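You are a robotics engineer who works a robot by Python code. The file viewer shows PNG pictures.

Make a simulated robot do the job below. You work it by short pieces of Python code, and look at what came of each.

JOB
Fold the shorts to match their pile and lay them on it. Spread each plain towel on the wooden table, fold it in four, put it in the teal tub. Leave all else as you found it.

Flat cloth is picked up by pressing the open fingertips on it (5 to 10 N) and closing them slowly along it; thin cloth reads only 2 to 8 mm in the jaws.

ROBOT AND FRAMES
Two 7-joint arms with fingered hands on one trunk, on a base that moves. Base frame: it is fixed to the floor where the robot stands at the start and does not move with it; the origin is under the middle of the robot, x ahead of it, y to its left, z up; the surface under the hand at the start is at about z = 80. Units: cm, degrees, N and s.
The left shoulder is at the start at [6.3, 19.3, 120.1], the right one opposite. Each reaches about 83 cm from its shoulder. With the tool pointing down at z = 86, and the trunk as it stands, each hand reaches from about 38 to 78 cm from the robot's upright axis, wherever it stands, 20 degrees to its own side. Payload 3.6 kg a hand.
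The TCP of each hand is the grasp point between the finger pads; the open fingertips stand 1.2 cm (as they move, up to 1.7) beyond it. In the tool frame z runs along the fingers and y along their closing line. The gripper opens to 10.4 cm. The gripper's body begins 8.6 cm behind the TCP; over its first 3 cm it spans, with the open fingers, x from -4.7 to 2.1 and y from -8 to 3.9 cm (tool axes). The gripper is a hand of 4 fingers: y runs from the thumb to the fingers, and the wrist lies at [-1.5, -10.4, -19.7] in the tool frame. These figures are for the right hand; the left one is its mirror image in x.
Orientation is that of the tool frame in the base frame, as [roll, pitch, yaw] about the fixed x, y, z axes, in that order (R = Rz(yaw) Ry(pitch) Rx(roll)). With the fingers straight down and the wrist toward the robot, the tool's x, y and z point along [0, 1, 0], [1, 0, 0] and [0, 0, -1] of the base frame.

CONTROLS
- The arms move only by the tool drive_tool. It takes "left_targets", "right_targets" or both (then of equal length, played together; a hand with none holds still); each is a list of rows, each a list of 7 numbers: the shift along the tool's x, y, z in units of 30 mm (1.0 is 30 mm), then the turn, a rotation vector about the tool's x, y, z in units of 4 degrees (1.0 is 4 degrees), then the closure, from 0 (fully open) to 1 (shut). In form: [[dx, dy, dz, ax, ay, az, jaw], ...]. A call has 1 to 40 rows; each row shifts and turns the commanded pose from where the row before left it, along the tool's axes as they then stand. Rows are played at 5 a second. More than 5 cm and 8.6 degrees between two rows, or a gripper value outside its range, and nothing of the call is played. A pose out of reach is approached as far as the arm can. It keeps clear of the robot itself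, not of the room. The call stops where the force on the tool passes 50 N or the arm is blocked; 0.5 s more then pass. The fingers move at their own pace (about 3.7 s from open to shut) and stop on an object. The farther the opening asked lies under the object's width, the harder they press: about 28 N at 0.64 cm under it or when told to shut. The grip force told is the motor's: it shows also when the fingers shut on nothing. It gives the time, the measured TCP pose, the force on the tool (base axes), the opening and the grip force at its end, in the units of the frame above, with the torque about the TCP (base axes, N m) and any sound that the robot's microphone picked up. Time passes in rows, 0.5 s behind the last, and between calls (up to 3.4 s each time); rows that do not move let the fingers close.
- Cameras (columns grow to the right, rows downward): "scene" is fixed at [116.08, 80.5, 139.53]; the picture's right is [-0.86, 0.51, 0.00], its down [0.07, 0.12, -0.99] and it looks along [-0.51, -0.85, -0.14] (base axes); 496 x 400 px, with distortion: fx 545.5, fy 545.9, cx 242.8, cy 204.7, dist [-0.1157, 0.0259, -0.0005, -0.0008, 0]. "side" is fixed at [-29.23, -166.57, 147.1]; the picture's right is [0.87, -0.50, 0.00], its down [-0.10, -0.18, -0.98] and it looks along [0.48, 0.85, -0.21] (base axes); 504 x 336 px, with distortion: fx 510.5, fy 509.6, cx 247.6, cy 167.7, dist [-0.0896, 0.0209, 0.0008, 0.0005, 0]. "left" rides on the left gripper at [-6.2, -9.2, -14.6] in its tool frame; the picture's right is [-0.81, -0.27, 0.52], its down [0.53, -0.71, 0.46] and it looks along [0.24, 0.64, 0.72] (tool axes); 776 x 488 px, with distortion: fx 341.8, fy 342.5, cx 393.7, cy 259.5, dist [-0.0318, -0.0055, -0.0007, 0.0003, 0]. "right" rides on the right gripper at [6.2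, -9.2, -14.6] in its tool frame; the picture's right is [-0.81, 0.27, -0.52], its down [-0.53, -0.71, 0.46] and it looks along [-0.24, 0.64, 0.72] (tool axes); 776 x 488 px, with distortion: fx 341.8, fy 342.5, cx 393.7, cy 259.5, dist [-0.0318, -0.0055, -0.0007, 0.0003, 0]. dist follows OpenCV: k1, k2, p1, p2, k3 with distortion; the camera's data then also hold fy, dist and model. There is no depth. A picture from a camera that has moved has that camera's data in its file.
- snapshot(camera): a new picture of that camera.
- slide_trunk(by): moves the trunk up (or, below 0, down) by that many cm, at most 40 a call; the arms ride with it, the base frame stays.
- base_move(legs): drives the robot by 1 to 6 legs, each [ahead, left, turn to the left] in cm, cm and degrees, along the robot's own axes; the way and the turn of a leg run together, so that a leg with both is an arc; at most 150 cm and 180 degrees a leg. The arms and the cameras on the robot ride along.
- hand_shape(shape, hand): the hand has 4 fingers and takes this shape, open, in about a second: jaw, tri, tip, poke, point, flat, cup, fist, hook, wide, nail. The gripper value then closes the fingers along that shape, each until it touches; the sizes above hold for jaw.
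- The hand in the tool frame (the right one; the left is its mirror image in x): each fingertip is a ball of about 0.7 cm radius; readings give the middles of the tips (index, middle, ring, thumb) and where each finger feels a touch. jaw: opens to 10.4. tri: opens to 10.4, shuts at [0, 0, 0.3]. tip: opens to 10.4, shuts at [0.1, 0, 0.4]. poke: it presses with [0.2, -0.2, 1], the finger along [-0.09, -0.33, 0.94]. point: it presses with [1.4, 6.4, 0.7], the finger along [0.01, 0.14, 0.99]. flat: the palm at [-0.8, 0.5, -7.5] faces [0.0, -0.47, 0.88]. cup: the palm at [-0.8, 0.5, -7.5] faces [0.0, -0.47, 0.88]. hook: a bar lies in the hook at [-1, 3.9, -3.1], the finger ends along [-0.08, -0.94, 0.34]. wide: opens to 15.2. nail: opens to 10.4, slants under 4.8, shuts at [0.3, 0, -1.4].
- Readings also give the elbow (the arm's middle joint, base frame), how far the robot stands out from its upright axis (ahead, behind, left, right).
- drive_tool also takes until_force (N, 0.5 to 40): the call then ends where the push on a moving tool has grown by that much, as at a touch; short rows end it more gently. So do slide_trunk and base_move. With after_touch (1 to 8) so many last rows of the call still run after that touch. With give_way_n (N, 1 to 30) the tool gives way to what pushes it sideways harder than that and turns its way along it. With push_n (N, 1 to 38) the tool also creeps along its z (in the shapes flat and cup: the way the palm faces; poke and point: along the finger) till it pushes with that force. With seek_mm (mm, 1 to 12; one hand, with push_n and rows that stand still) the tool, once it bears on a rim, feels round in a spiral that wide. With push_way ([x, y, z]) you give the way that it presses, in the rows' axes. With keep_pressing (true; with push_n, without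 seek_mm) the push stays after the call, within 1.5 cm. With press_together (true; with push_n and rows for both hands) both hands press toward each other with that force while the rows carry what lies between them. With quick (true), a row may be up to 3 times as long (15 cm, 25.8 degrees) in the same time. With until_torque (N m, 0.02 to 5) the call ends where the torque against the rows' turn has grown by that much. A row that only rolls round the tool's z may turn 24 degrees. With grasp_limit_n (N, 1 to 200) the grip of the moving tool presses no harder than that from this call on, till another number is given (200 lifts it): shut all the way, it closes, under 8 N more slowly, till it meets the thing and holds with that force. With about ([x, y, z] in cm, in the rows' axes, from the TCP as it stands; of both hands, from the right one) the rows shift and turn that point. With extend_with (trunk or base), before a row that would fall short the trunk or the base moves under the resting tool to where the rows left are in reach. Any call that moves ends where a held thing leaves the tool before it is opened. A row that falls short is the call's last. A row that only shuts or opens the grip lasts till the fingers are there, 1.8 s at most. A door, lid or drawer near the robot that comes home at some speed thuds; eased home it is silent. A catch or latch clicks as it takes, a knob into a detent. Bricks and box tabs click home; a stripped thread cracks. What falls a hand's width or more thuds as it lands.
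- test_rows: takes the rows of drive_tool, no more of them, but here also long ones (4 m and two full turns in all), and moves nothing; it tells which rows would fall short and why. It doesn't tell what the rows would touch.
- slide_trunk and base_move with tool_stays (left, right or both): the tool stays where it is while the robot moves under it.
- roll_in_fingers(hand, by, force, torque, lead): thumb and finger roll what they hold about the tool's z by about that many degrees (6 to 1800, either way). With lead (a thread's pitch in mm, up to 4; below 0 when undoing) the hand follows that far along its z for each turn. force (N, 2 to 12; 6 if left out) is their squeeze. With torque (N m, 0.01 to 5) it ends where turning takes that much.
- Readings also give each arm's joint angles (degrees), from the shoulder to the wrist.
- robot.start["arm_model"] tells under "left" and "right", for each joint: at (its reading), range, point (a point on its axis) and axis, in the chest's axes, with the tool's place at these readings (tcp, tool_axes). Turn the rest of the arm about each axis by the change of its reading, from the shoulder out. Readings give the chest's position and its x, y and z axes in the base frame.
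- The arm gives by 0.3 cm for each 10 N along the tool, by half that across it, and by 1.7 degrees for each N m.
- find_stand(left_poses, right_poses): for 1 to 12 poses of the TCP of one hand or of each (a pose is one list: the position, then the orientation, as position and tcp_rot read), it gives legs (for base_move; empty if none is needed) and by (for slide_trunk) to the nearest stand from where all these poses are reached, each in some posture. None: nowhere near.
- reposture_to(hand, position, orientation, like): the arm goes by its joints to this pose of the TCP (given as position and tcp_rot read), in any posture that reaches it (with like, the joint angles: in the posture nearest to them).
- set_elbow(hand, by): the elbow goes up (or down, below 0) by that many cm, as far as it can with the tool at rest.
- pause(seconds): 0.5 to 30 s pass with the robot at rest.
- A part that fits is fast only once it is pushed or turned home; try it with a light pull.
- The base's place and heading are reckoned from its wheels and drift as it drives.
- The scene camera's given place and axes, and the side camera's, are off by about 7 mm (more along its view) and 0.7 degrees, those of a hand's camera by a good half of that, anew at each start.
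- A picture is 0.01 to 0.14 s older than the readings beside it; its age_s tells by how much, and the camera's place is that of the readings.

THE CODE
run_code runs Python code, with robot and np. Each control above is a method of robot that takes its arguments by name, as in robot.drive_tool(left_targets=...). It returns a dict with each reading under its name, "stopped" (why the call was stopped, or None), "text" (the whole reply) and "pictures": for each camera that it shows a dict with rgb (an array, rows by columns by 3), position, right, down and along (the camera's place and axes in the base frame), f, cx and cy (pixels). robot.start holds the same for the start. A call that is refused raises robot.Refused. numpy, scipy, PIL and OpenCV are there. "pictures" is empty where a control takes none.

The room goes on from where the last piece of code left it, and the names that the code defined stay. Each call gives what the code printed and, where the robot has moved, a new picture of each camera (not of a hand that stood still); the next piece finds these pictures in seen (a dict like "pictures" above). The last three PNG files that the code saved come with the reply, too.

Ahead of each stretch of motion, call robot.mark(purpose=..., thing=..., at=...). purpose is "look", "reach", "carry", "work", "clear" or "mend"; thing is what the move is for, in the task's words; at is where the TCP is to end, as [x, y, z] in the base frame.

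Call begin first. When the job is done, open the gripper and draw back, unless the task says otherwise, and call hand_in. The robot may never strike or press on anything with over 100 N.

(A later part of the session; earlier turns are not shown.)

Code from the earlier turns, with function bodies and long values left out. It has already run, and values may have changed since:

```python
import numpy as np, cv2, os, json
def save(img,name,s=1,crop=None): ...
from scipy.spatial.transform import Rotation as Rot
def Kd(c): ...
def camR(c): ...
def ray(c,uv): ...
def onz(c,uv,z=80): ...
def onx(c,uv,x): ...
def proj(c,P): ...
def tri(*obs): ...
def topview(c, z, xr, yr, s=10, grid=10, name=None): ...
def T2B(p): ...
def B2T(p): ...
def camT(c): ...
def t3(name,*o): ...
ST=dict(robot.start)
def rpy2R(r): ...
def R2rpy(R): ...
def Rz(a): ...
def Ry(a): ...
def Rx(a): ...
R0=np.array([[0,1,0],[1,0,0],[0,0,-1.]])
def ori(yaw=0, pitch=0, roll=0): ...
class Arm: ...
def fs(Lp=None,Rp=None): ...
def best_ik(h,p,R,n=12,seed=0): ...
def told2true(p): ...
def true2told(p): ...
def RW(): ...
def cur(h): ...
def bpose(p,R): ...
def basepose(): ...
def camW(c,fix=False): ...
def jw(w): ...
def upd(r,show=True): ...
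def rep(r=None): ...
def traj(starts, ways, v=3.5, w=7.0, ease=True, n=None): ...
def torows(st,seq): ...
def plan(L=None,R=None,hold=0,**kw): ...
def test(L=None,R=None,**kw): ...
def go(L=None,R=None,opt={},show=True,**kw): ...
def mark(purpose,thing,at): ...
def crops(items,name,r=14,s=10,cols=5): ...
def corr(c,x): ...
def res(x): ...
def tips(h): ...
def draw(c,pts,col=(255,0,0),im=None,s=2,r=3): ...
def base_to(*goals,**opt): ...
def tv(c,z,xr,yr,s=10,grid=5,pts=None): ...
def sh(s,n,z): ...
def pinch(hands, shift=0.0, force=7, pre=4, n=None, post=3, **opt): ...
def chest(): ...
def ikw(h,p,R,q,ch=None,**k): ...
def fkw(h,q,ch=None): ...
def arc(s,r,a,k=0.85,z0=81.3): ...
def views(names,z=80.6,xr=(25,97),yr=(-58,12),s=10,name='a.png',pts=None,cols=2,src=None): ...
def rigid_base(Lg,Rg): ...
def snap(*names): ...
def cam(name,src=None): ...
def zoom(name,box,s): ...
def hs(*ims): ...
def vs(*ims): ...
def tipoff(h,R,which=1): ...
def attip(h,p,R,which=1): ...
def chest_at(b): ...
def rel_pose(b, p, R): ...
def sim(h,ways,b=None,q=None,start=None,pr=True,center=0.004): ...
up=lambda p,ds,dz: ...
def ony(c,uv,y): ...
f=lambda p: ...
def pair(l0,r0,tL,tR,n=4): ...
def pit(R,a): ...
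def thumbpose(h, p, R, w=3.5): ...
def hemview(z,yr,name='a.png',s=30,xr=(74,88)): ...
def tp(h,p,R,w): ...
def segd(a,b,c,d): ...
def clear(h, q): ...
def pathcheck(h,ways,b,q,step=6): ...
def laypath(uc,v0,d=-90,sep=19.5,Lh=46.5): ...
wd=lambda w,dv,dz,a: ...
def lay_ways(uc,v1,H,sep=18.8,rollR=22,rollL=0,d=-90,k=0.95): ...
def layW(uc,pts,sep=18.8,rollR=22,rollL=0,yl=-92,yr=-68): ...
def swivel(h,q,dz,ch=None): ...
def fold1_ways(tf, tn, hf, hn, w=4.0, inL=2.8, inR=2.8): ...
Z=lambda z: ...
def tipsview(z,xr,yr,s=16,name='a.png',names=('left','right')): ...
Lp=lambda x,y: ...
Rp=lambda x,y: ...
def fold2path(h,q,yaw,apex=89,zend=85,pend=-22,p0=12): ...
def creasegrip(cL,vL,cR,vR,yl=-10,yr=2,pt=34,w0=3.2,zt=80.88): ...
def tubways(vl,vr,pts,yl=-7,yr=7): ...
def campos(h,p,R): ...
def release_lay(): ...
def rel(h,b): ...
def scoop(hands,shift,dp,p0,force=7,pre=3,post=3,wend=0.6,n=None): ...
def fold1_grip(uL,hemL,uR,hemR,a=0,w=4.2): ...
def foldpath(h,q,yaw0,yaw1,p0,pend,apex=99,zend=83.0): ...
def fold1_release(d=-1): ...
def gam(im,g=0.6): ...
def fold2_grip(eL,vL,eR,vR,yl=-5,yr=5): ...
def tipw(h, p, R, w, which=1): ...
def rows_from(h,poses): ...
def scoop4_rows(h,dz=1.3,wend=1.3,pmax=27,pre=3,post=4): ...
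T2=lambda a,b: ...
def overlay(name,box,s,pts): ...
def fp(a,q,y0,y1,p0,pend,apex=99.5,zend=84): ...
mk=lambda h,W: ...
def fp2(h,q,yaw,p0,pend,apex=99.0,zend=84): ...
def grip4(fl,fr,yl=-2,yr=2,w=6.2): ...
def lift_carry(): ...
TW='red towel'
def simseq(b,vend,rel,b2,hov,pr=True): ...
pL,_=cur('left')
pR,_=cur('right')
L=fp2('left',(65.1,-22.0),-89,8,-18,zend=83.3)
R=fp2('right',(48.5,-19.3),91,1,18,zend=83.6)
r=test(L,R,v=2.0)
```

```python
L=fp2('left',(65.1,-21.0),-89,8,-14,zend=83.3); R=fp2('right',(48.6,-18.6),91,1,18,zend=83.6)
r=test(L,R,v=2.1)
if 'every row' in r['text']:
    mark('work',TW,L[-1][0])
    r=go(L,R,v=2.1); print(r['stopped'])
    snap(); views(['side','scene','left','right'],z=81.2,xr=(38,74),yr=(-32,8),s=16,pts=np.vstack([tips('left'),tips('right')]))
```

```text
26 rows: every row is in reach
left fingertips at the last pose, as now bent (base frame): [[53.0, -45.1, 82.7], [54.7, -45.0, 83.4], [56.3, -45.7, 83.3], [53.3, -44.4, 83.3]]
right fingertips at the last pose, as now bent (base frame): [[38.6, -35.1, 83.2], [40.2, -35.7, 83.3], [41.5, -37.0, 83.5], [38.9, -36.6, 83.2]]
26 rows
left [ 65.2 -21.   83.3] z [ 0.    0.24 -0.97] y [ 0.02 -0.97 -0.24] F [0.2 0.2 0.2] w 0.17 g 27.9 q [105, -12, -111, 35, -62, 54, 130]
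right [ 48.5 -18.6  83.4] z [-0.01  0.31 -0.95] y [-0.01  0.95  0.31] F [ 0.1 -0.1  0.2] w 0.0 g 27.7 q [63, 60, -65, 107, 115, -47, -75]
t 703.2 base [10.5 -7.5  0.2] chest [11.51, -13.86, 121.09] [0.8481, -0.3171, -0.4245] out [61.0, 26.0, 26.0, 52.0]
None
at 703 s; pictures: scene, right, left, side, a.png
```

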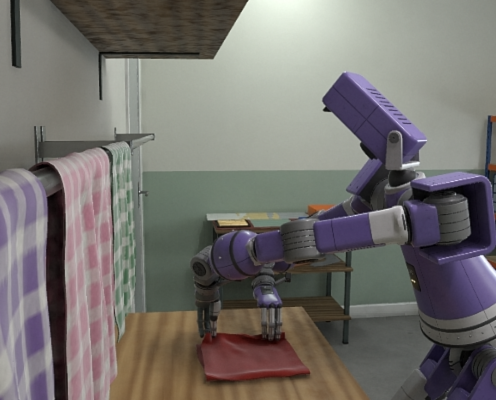

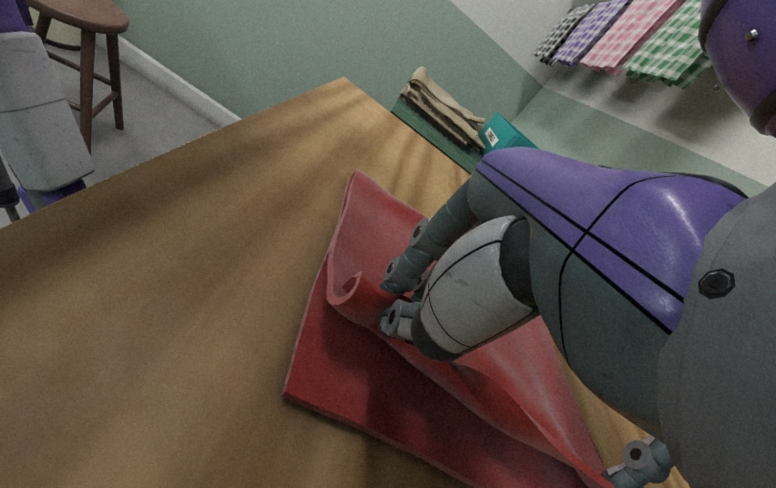

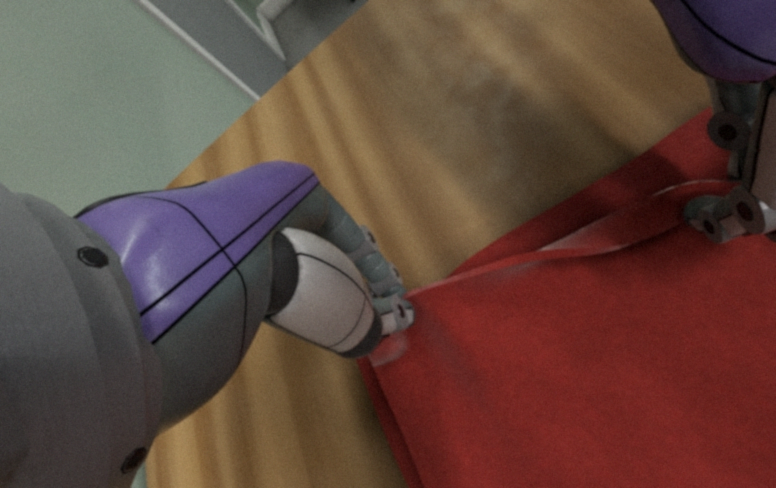

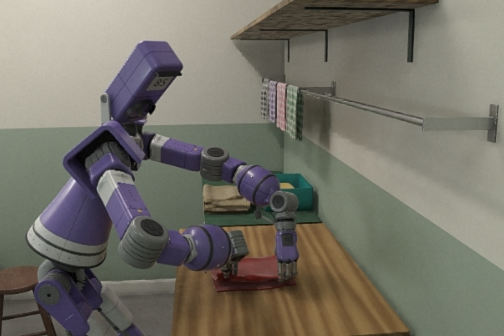

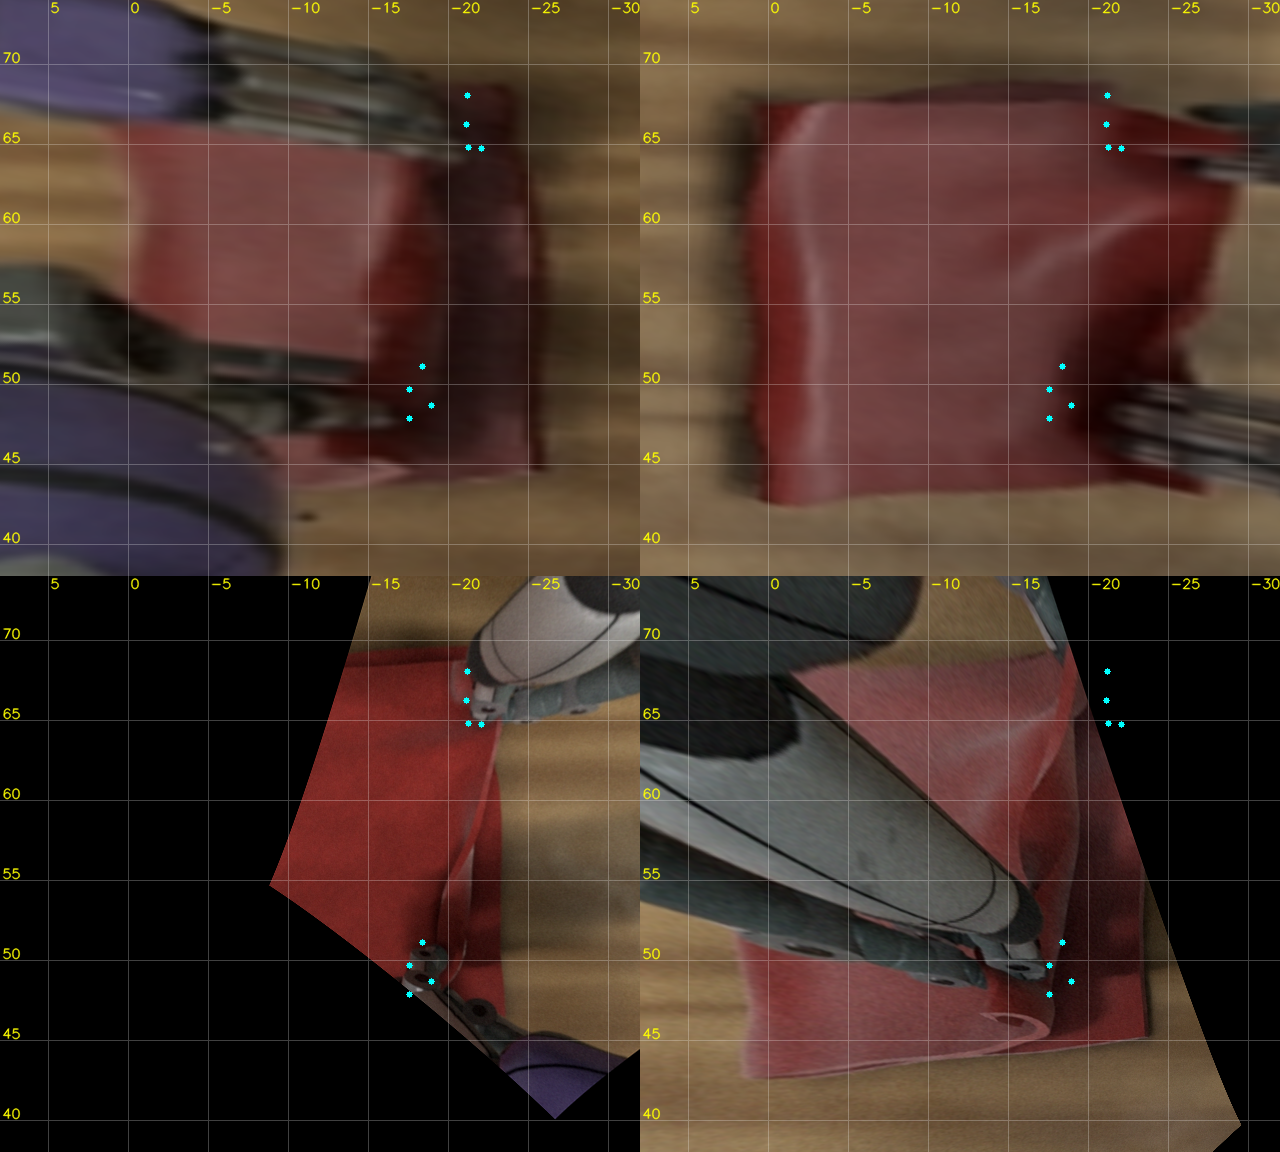

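```python
pL,_=cur('left'); pR,_=cur('right')
L=[(pL+[0,-0.5,0.2],ori(-89,-11),jw(1.5)),(pL+[0,-1.0,1.0],ori(-89,-4),jw(3.6))]
R=[(pR+[0,-1.0,0.0],ori(91,13),jw(1.5)),(pR+[0,-2.6,0.1],ori(91,4),jw(3.6))]
r=test(L,R,n=7,ease=False)
if 'every row' in r['text']:
    mark('work',TW,R[-1][0])
    r=go(L,R,n=7,ease=False,hold=1); print(r['stopped']); print(tips('left').round(1),tips('right').round(1))
    snap(); views(['side','scene','left','right'],z=81.3,xr=(38,74),yr=(-32,8),s=16,pts=np.vstack([tips('left'),tips('right')]))
```

```text
7 rows: every row is in reach
left fingertips at the last pose, as now bent (base frame): [[52.6, -46.3, 83.8], [54.4, -45.9, 84.4], [55.9, -46.7, 84.3], [53.0, -45.5, 84.3]]
right fingertips at the last pose, as now bent (base frame): [[37.7, -37.6, 83.1], [39.4, -38.2, 83.2], [40.6, -39.4, 83.5], [38.0, -39.1, 83.4]]
8 rows
left [ 65.2 -22.   84.3] z [-0.    0.07 -1.  ] y [ 0.01 -1.   -0.07] F [0.3 0.  0.2] w 3.55 g 0.1 q [100, -6, -96, 42, -71, 53, 128]
right [ 48.4 -21.2  83.5] z [-0.    0.07 -1.  ] y [-0.01  1.    0.07] F [ 0.2  0.1 -0.1] w 3.5 g 0.0 q [71, 62, -70, 112, 97, -52, -55]
t 705.0 base [10.5 -7.5  0.2] chest [11.51, -13.87, 121.07] [0.8479, -0.3171, -0.4248] out [62.0, 26.0, 26.0, 53.0]
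None
[[ 64.7 -24.5  83.8]
 [ 66.3 -24.6  83.7]
 [ 68.1 -24.7  84.1]
 [ 65.2 -19.5  84.2]] [[ 47.8 -18.7  83.3]
 [ 49.4 -18.6  83.3]
 [ 51.1 -18.6  83.7]
 [ 48.4 -23.6  83.1]]
at 705 s; pictures: scene, right, left, side, a.png
```

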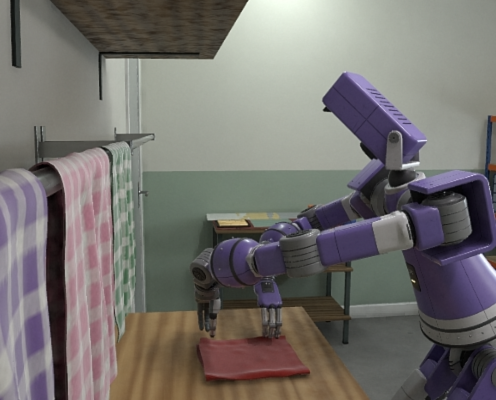

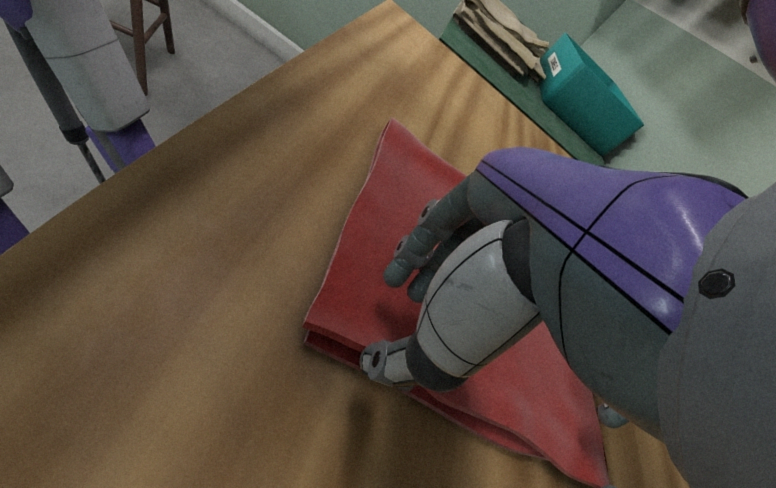

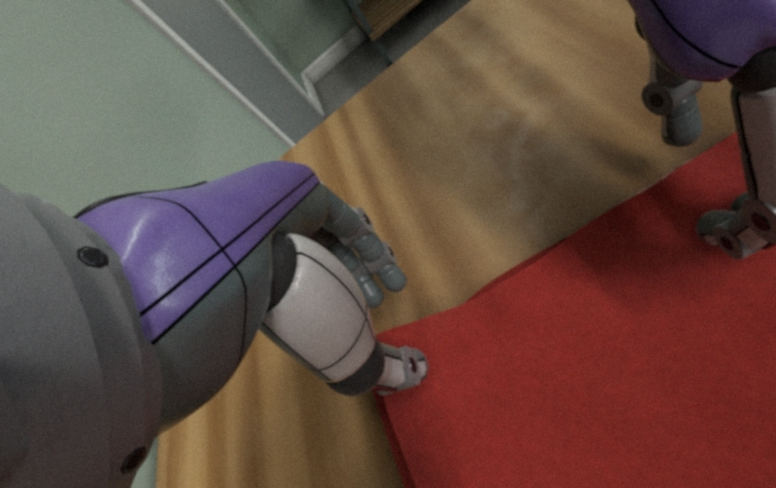

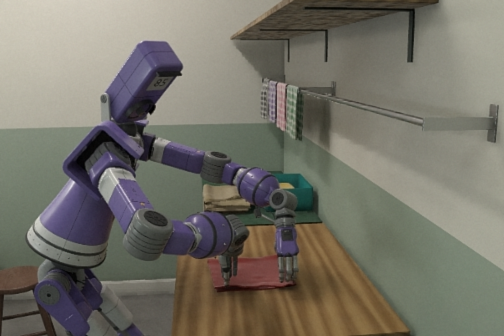

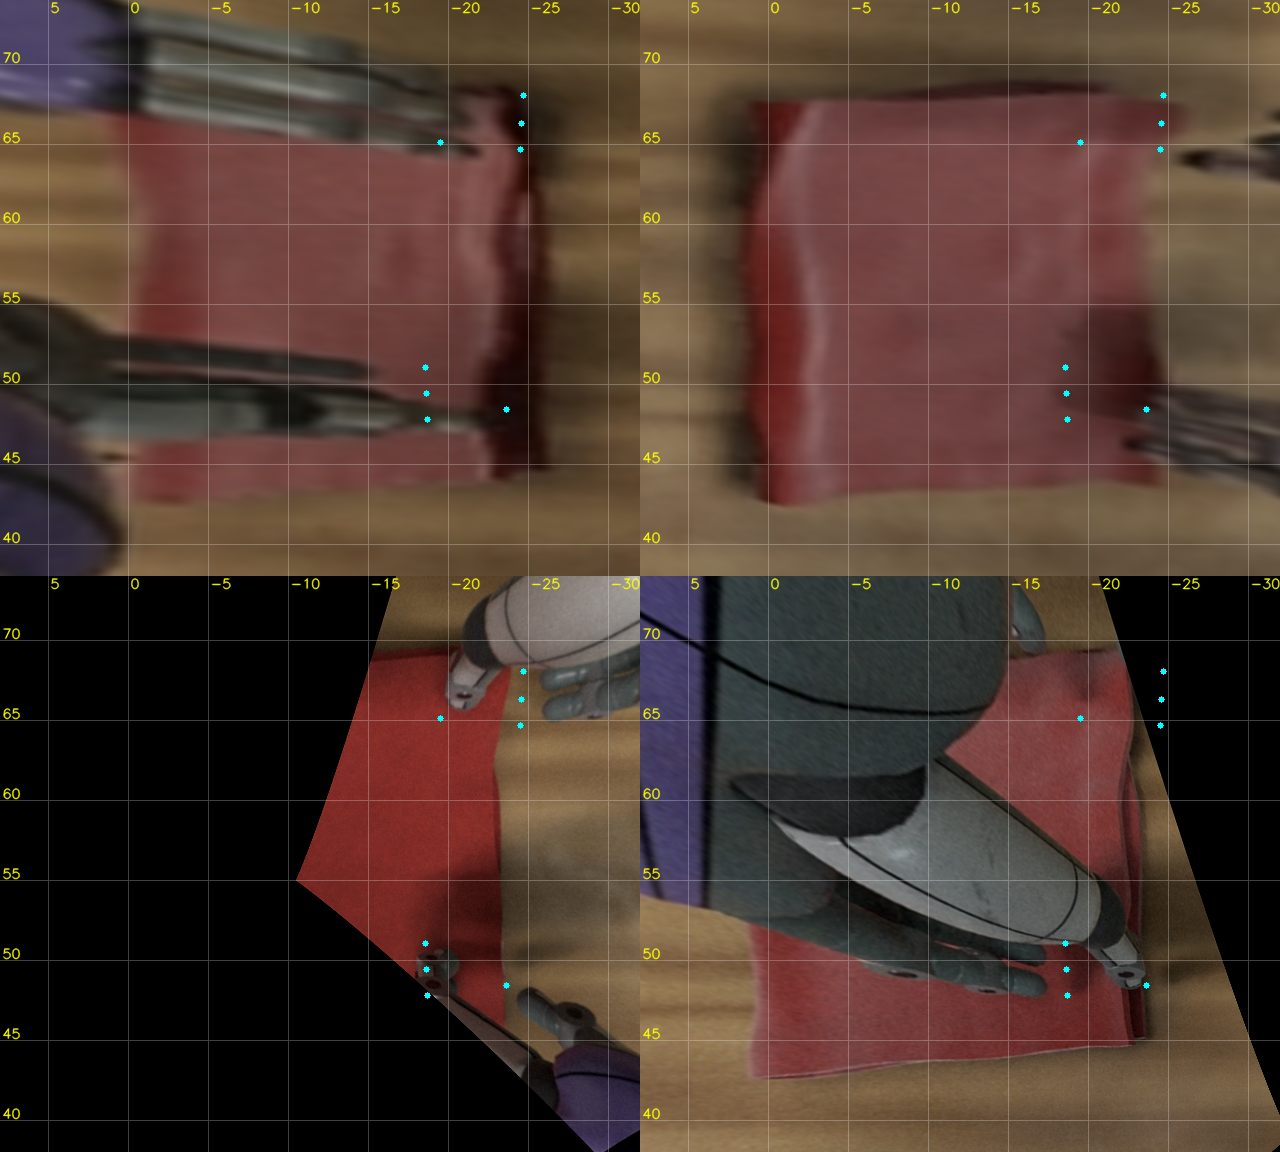

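```python
mark('reach',TW,(66.5,-3.9,87))
r=base_to((6.6,-11.2,0)); print(r['stopped'])
tL=(np.array([66.0,-3.9,87.0]),ori(-3,-4)); tR=(np.array([66.6,-18.5,87.0]),ori(3,-4))
Lw,Rw=pair(cur('left'),cur('right'),tL,tR,3)
L=[(p+[0,0,dz],Q,jw(4.2)) for (p,Q),dz in zip(Lw,(2.0,1.8,0))]; R=[(p+[0,0,dz],Q,jw(4.2)) for (p,Q),dz in zip(Rw,(2.3,1.8,0))]
r=test(L,R,v=2.4); sim('left',L); sim('right',R)
if 'every row' in r['text'] and not ST['stopped']:
    r=go(L,R,v=2.4); print(r['stopped'])
    snap(); tipsview(81.3,(38,74),(-28,6),s=20)
```

```text
left [ 61.2 -26.   84.3] z [-0.    0.07 -1.  ] y [ 0.01 -1.   -0.07] F [0.3 0.1 0.1] w 3.55 g 0.1 q [100, -6, -96, 42, -71, 53, 128]
right [ 44.4 -25.1  83.5] z [-0.    0.07 -1.  ] y [-0.01  1.    0.07] F [-0.1 -0.1  0.4] w 3.59 g 0.0 q [71, 62, -70, 112, 97, -52, -56]
t 706.4 base [  6.1 -10.9  -0. ] chest [6.45, -15.94, 121.07] [0.8468, -0.3205, -0.4245] out [62.0, 26.0, 26.0, 53.0]
None
15 rows: left hand would fall short: row 11, 12, 13, 14 (row 11: joint 5, 7 at its end (1 is at the shoulder); short by 1.1 cm and 6.0 degrees; another posture of the arm reaches the last pose; with extend_with the robot looks for a place from which the rows are in reach)
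left fingertips at the last pose, as now bent (base frame): [[62.6, -30.3, 86.4], [63.3, -28.8, 86.4], [64.1, -27.3, 86.8], [58.2, -27.7, 86.9]]
right fingertips at the last pose, as now bent (base frame): [[58.5, -42.8, 86.4], [58.0, -44.4, 86.4], [57.5, -46.0, 86.8], [53.5, -41.8, 86.9]]
  left [ 64. -17.  87.] q [114, 12, -114, 69, -76, 34, 171] err 0.0 elbow [ 44.  12. 119.]
  left [66. -9. 88.] q [130, 10, -146, 74, -36, 16, 171] err 3.9 elbow [ 43.  12. 126.]
  left [66. -4. 87.] q [126, 21, -146, 74, -24, 10, 171] err 10.5 elbow [ 42.  18. 124.]
  right [ 50. -25.  87.] q [76, 60, -69, 115, 77, -48, -12] err 0.0 elbow [ 27. -56. 110.]
  right [ 58. -23.  88.] q [79, 48, -67, 108, 52, -59, 27] err 0.0 elbow [ 32. -52. 108.]
  right [ 67. -18.  87.] q [84, 27, -67, 86, 36, -74, 52] err 0.0 elbow [ 38. -42. 106.]
at 706 s; pictures: scene, right, left, side
```

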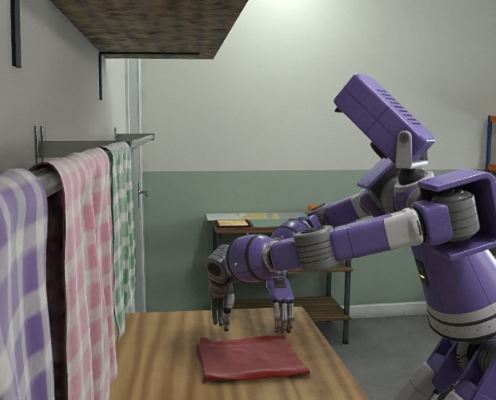

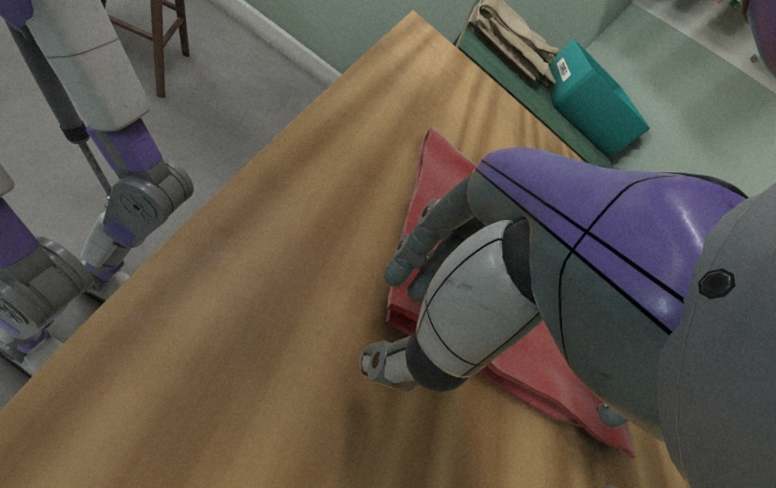

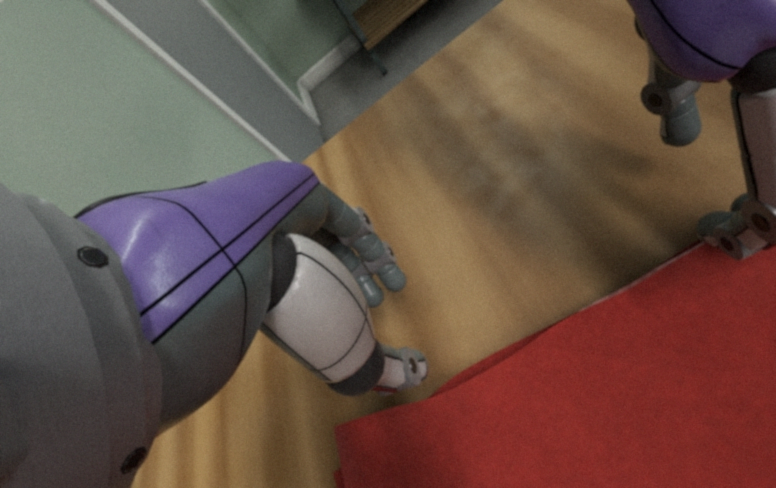

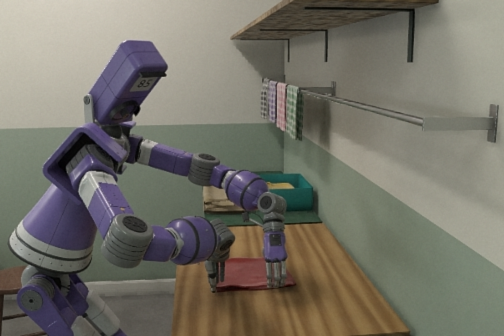

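```python
ch=chest(); q0=np.array(ST['left_joint angles'],float)
q1,e,an=ikw('left',tL[0],tL[1],np.array([84,27,-67,86,36,-74,52.]),ch,it=60,margin=1,center=0.004); print(q1.round(),e,an)
def ypr(Q):
    M=Q@R0.T; a=Rot.from_matrix(M).as_euler('ZYX',degrees=True); return np.array([a[0],-a[1],a[2]]).round()
for t in np.linspace(0,1,7):
    p,Q,_=fkw('left',q0+(q1-q0)*t,ch); print(round(t,2),p.round(1),ypr(Q))
import itertools
res=[]
for y1,p1,r1,v1,z1 in itertools.product((-70,-55),(10,25),(0,-15,15),(-12,-6),(89,)):
  for y2,p2,r2 in ((-30,10,0),(-30,25,0),(-30,15,-15)):
    ways=[(np.array([64,v1,z1]),ori(y1,p1,r1)),(np.array([65.5,-2,89.]),ori(y2,p2,r2)),tL]
    q,e=sim('left',ways,pr=False); res.append((round(e,2),abs(q[6]-55),(y1,p1,r1,v1,y2,p2,r2),q.round().tolist()))
for x in sorted(res)[:12]: print(x)
```

```text
[ 84.  27. -68.  88.  36. -75.  54.] 3.162713435991701e-14 1.162719686812759e-14
0.0 [ 61.2 -25.9  84.3] [-90.  -4.  -0.]
0.17 [ 63.9 -32.   89.6] [-83.  22.   3.]
0.33 [ 69.4 -31.9  95.6] [-65.  40.   2.]
0.5 [ 75.  -26.3  98.1] [-38.  46.  -6.]
0.67 [ 77.3 -18.   95.9] [-15.  37. -11.]
0.83 [ 74.2 -10.1  91. ] [-5. 19. -7.]
1.0 [66.  -3.9 87. ] [-3. -4. -0.]
(np.float64(0.0), np.float64(38.98876887464306), (-55, 25, -15, -12, -30, 15, -15), [133.0, 12.0, -146.0, 88.0, 66.0, -32.0, 94.0])
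(np.float64(0.0), np.float64(38.98876887464307), (-70, 25, 0, -6, -30, 15, -15), [133.0, 12.0, -146.0, 88.0, 66.0, -32.0, 94.0])
(np.float64(0.0), np.float64(38.98876887464307), (-55, 10, -15, -6, -30, 15, -15), [133.0, 12.0, -146.0, 88.0, 66.0, -32.0, 94.0])
(np.float64(0.0), np.float64(38.988768874643085), (-55, 25, -15, -6, -30, 15, -15), [133.0, 12.0, -146.0, 88.0, 66.0, -32.0, 94.0])
(np.float64(0.0), np.float64(38.9887688746431), (-70, 10, -15, -12, -30, 15, -15), [133.0, 12.0, -146.0, 88.0, 66.0, -32.0, 94.0])
(np.float64(0.0), np.float64(38.9887688746431), (-70, 10, 0, -6, -30, 15, -15), [133.0, 12.0, -146.0, 88.0, 66.0, -32.0, 94.0])
(np.float64(0.0), np.float64(38.9887688746431), (-70, 25, 0, -12, -30, 15, -15), [133.0, 12.0, -146.0, 88.0, 66.0, -32.0, 94.0])
(np.float64(0.0), np.float64(38.9887688746431), (-55, 10, -15, -12, -30, 15, -15), [133.0, 12.0, -146.0, 88.0, 66.0, -32.0, 94.0])
(np.float64(0.0), np.float64(38.988768874643114), (-70, 10, -15, -6, -30, 15, -15), [133.0, 12.0, -146.0, 88.0, 66.0, -32.0, 94.0])
(np.float64(0.0), np.float64(38.98876887464314), (-70, 25, -15, -12, -30, 15, -15), [133.0, 12.0, -146.0, 88.0, 66.0, -32.0, 94.0])
(np.float64(0.0), np.float64(38.98876887464314), (-70, 25, -15, -6, -30, 15, -15), [133.0, 12.0, -146.0, 88.0, 66.0, -32.0, 94.0])
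(np.float64(0.0), np.float64(38.98876887464317), (-55, 25, 0, -6, -30, 15, -15), [133.0, 12.0, -146.0, 88.0, 66.0, -32.0, 94.0])
at 706 s; pictures: none, as the robot has not moved
```

```python
Lc=[(np.array([64.5,-16.5,88.5]),ori(-72,22,-5),jw(4.2)),(np.array([67,-8.5,89.5]),ori(-33,26,-12),jw(4.2)),(*tL,jw(4.2))]
r=test(Lc,R,v=2.4)
q,_=sim('left',Lc)
q,_=sim('left',[(np.array([67,-3.9,81.3]),ori(-3,-4)),(np.array([56.5,-3.9,88.3]),ori(-3,5)),(np.array([49,-3.9,84.8]),ori(-3,22)),(np.array([46,-3.9,85.8]),ori(-3,2)),(np.array([47,-3.9,81.8]),ori(-3,27)),(np.array([60,8,105]),ori(-3,40))],q=q)
```

```text
18 rows: every row is in reach
left fingertips at the last pose, as now bent (base frame): [[62.6, -30.3, 86.4], [63.3, -28.8, 86.4], [64.1, -27.3, 86.8], [58.2, -27.7, 86.9]]
right fingertips at the last pose, as now bent (base frame): [[58.5, -42.8, 86.4], [58.0, -44.4, 86.4], [57.5, -46.0, 86.8], [53.5, -41.8, 86.9]]
  left [ 64. -16.  88.] q [90, 24, -80, 67, -60, 38, 123] err 0.0 elbow [ 40.  18. 108.]
  left [67. -8. 90.] q [121, 30, -135, 91, -48, -19, 163] err 0.0 elbow [ 41.  22. 121.]
  left [66. -4. 87.] q [133, 12, -146, 88, 66, -32, 94] err 0.0 elbow [ 43.  13. 128.]
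  left [67. -4. 81.] q [123, 11, -143, 79, 61, -31, 94] err 0.0 elbow [ 44.  13. 122.]
  left [56. -4. 88.] q [131, 26, -136, 118, 33, -59, 118] err 0.0 elbow [ 41.  20. 126.]
  left [49. -4. 85.] q [113, 24, -140, 131, 0, -92, 132] err 0.0 elbow [ 42.  19. 117.]
  left [46. -4. 86.] q [119, 30, -131, 134, 25, -77, 121] err 0.0 elbow [ 41.  22. 120.]
  left [47. -4. 82.] q [100, 25, -139, 128, -13, -100, 130] err 0.0 elbow [ 40.  20. 111.]
  left [ 60.   8. 105.] q [136, 63, -130, 136, -4, -66, 108] err 0.0 elbow [ 28.  35. 124.]
at 706 s; pictures: scene, side
```

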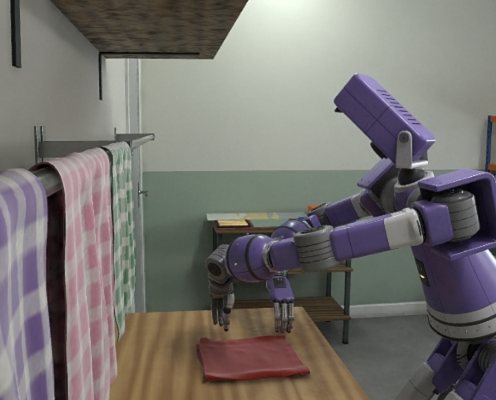

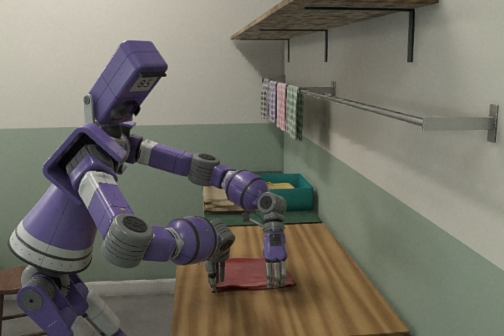

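```python
r=go(Lc,R,v=2.4); print(r['stopped'])
snap(); tipsview(81.3,(38,74),(-28,6),s=20)
```

```text
18 rows
left [66.  -3.9 87. ] z [-0.07  0.   -1.  ] y [ 1.   -0.05 -0.07] F [0.3 0.1 0.2] w 4.11 g 0.0 q [134, 12, -146, 88, 66, -31, 95]
right [ 66.6 -18.6  87. ] z [-0.07 -0.01 -1.  ] y [ 1.    0.06 -0.07] F [ 0.1 -0.4  0. ] w 4.18 g 0.0 q [84, 27, -67, 86, 37, -74, 52]
t 710.4 base [  6.1 -10.9  -0. ] chest [6.5, -15.94, 120.98] [0.846, -0.3202, -0.4263] out [67.0, 26.0, 31.0, 38.0]
None
at 710 s; pictures: scene, right, left, side, a.png
```

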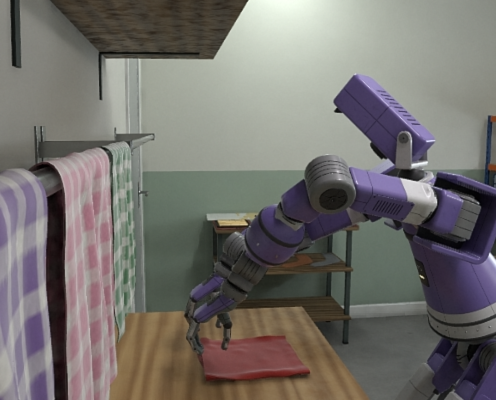

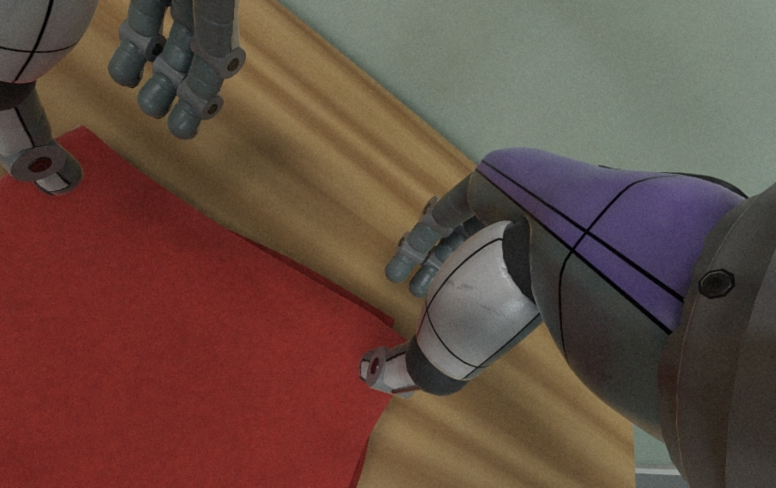

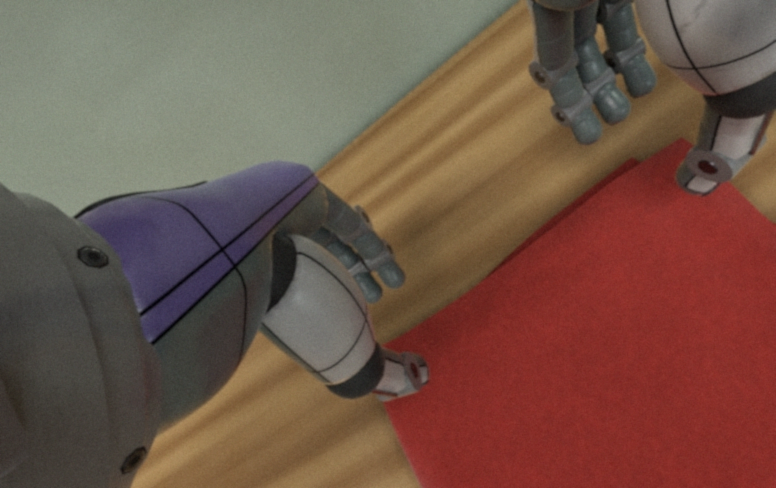

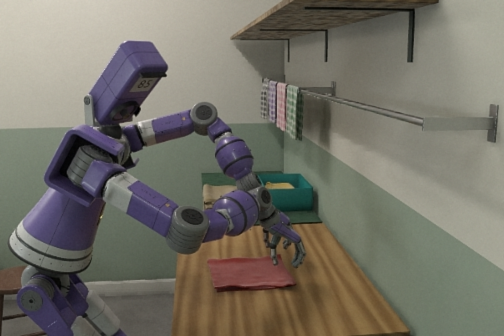

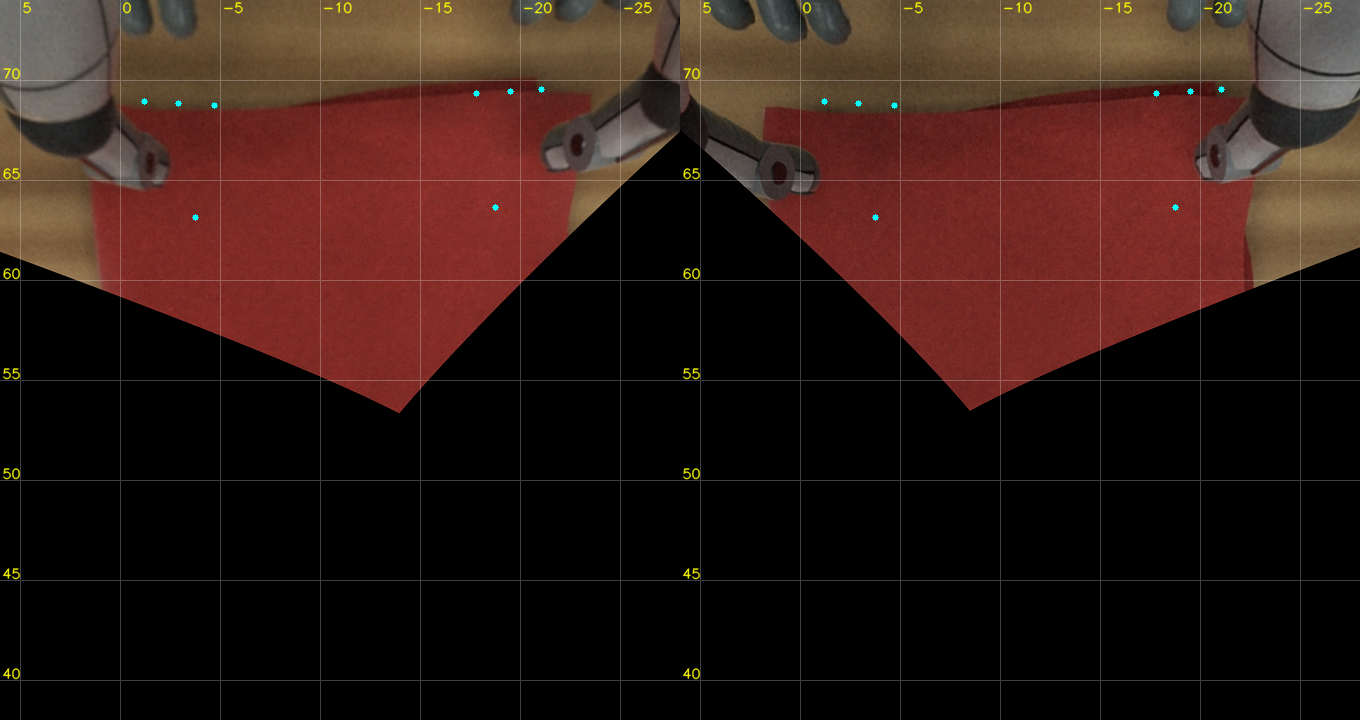

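```python
RL=ori(-3,-4); RR=ori(3,-4)
L=[attip('left',(69.5,-2.3,z),RL,1) for z in (84,81.0)]; R=[attip('right',(71.1,-18.7,z),RR,1) for z in (84,81.0)]
r=test(L,R,v=2.0)
if 'every row' in r['text']:
    mark('reach',TW,L[-1][0])
    r=go(L,R,v=2.0); print(tips('left').round(1),tips('right').round(1))
    if not r['stopped']:
        r=scoop(['left','right'],-1.7,-5,-4,wend=0.8); print(r['stopped']); print(tips('left').round(1),tips('right').round(1))
```

```text
5 rows: every row is in reach
left fingertips at the last pose, as now bent (base frame): [[63.7, -30.1, 81.1], [64.4, -28.5, 81.1], [65.1, -27.0, 81.5], [58.9, -27.3, 81.6]]
right fingertips at the last pose, as now bent (base frame): [[60.6, -42.7, 81.0], [60.1, -44.4, 81.0], [59.6, -45.9, 81.4], [55.1, -41.6, 81.5]]
5 rows
left [66.7 -3.3 81.8] z [-0.07  0.01 -1.  ] y [ 1.   -0.05 -0.07] F [0.1 0.1 0.2] w 4.15 g 0.0 q [120, 17, -134, 81, 58, -38, 88]
right [ 68.3 -17.7  81.8] z [-0.06  0.   -1.  ] y [ 1.    0.05 -0.06] F [0.2 0.2 1. ] w 4.2 g 0.0 q [81, 22, -69, 75, 33, -66, 51]
t 711.8 base [  6.1 -10.9  -0. ] chest [6.44, -15.93, 121.12] [0.8471, -0.3206, -0.4239] out [68.0, 26.0, 34.0, 36.0]
[[69.4 -4.1 81.2]
 [69.5 -2.3 81.1]
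 [69.6 -0.6 81.6]
 [63.8 -3.2 81.6]] [[ 71.  -17.   81.2]
 [ 71.1 -18.7  81.2]
 [ 71.2 -20.2  81.5]
 [ 65.5 -17.8  81.7]]
left [65.  -3.2 81.2] z [-0.15  0.01 -0.99] y [ 0.99 -0.05 -0.15] F [0.9 0.4 7.6] w 0.59 g 27.8 q [120, 17, -134, 81, 66, -38, 82]
right [ 66.6 -17.7  81.3] z [-0.14  0.   -0.99] y [ 0.99  0.05 -0.14] F [1.6 0.6 8.2] w 0.82 g 27.7 q [81, 22, -68, 76, 37, -69, 49]
t 715.5 base [  6.1 -10.9  -0. ] chest [6.36, -15.89, 121.13] [0.8474, -0.3207, -0.4231] out [66.0, 26.0, 34.0, 36.0]
  > right_touch: [[0.63, 1.14, 1.2], -, -, -]
None
[[65.7 -4.6 80.8]
 [66.  -2.2 80.9]
 [65.8 -0.5 81.2]
 [64.7 -3.5 81.3]] [[ 67.5 -16.8  80.8]
 [ 67.7 -18.6  80.8]
 [ 67.3 -20.5  81.2]
 [ 66.2 -17.4  81.4]]
at 716 s; pictures: scene, right, left, side
```

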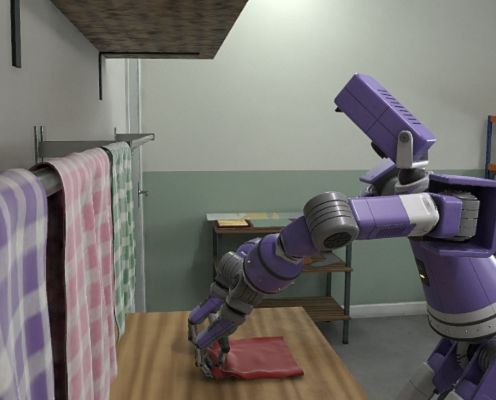

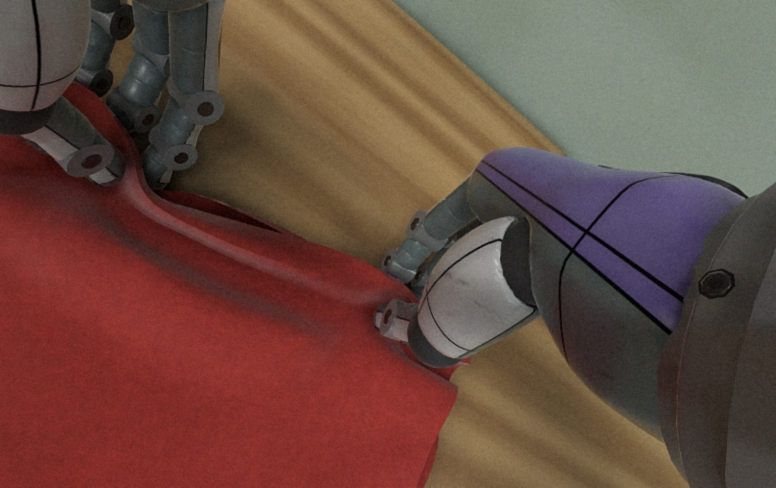

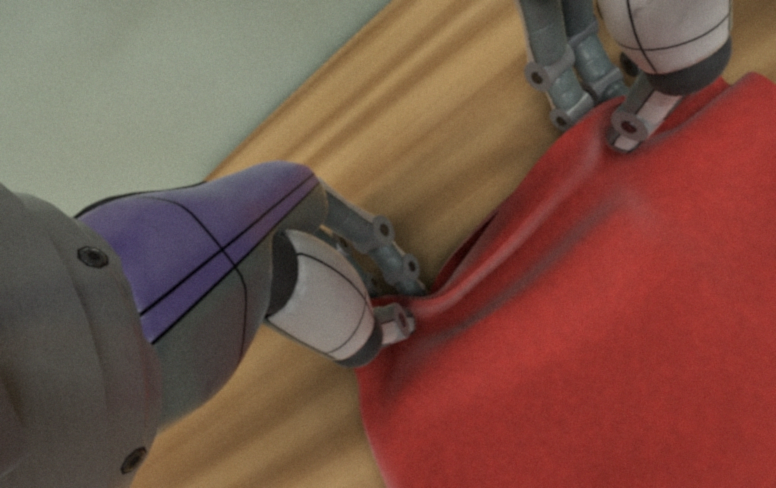

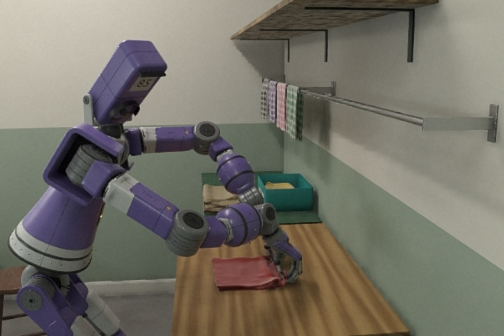

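```python
pL,_=cur('left'); pR,_=cur('right')
L=[(pL+[-0.6,0,2.2],ori(-3,-8)),(pL+[-3.8,0,5.2],ori(-3,-4))]; R=[(pR+[-0.6,0,2.2],ori(3,-8)),(pR+[-3.8,0,5.2],ori(3,-4))]
mark('work',TW,(49.5,-3.2,84.8))
r=go(L,R,v=1.5); print(r['stopped'])
snap(); 
save(np.hstack([gam(zoom('scene',(170,300,330,400),5),0.7),gam(zoom('side',(190,220,350,320),5),0.7)]),'a.png')
views(['side','scene'],z=81.2,xr=(38,74),yr=(-30,8),s=18,name='b.png')
```

```text
6 rows
left [61.1 -3.3 86.2] z [-0.08 -0.   -1.  ] y [ 1.   -0.06 -0.07] F [ 1.  -3.4  0.1] w 0.48 g 28.1 q [120, 29, -122, 100, 50, -53, 89]
right [ 62.7 -17.6  86.1] z [-0.08 -0.01 -1.  ] y [ 1.    0.05 -0.08] F [-0.4  3.2  0. ] w 0.49 g 27.3 q [81, 29, -68, 96, 33, -78, 57]
t 717.4 base [  6.1 -10.9  -0. ] chest [6.47, -15.93, 121.09] [0.8468, -0.3206, -0.4245] out [62.0, 26.0, 40.0, 39.0]
None
at 717 s; pictures: scene, right, left, side, a.png, b.png
```

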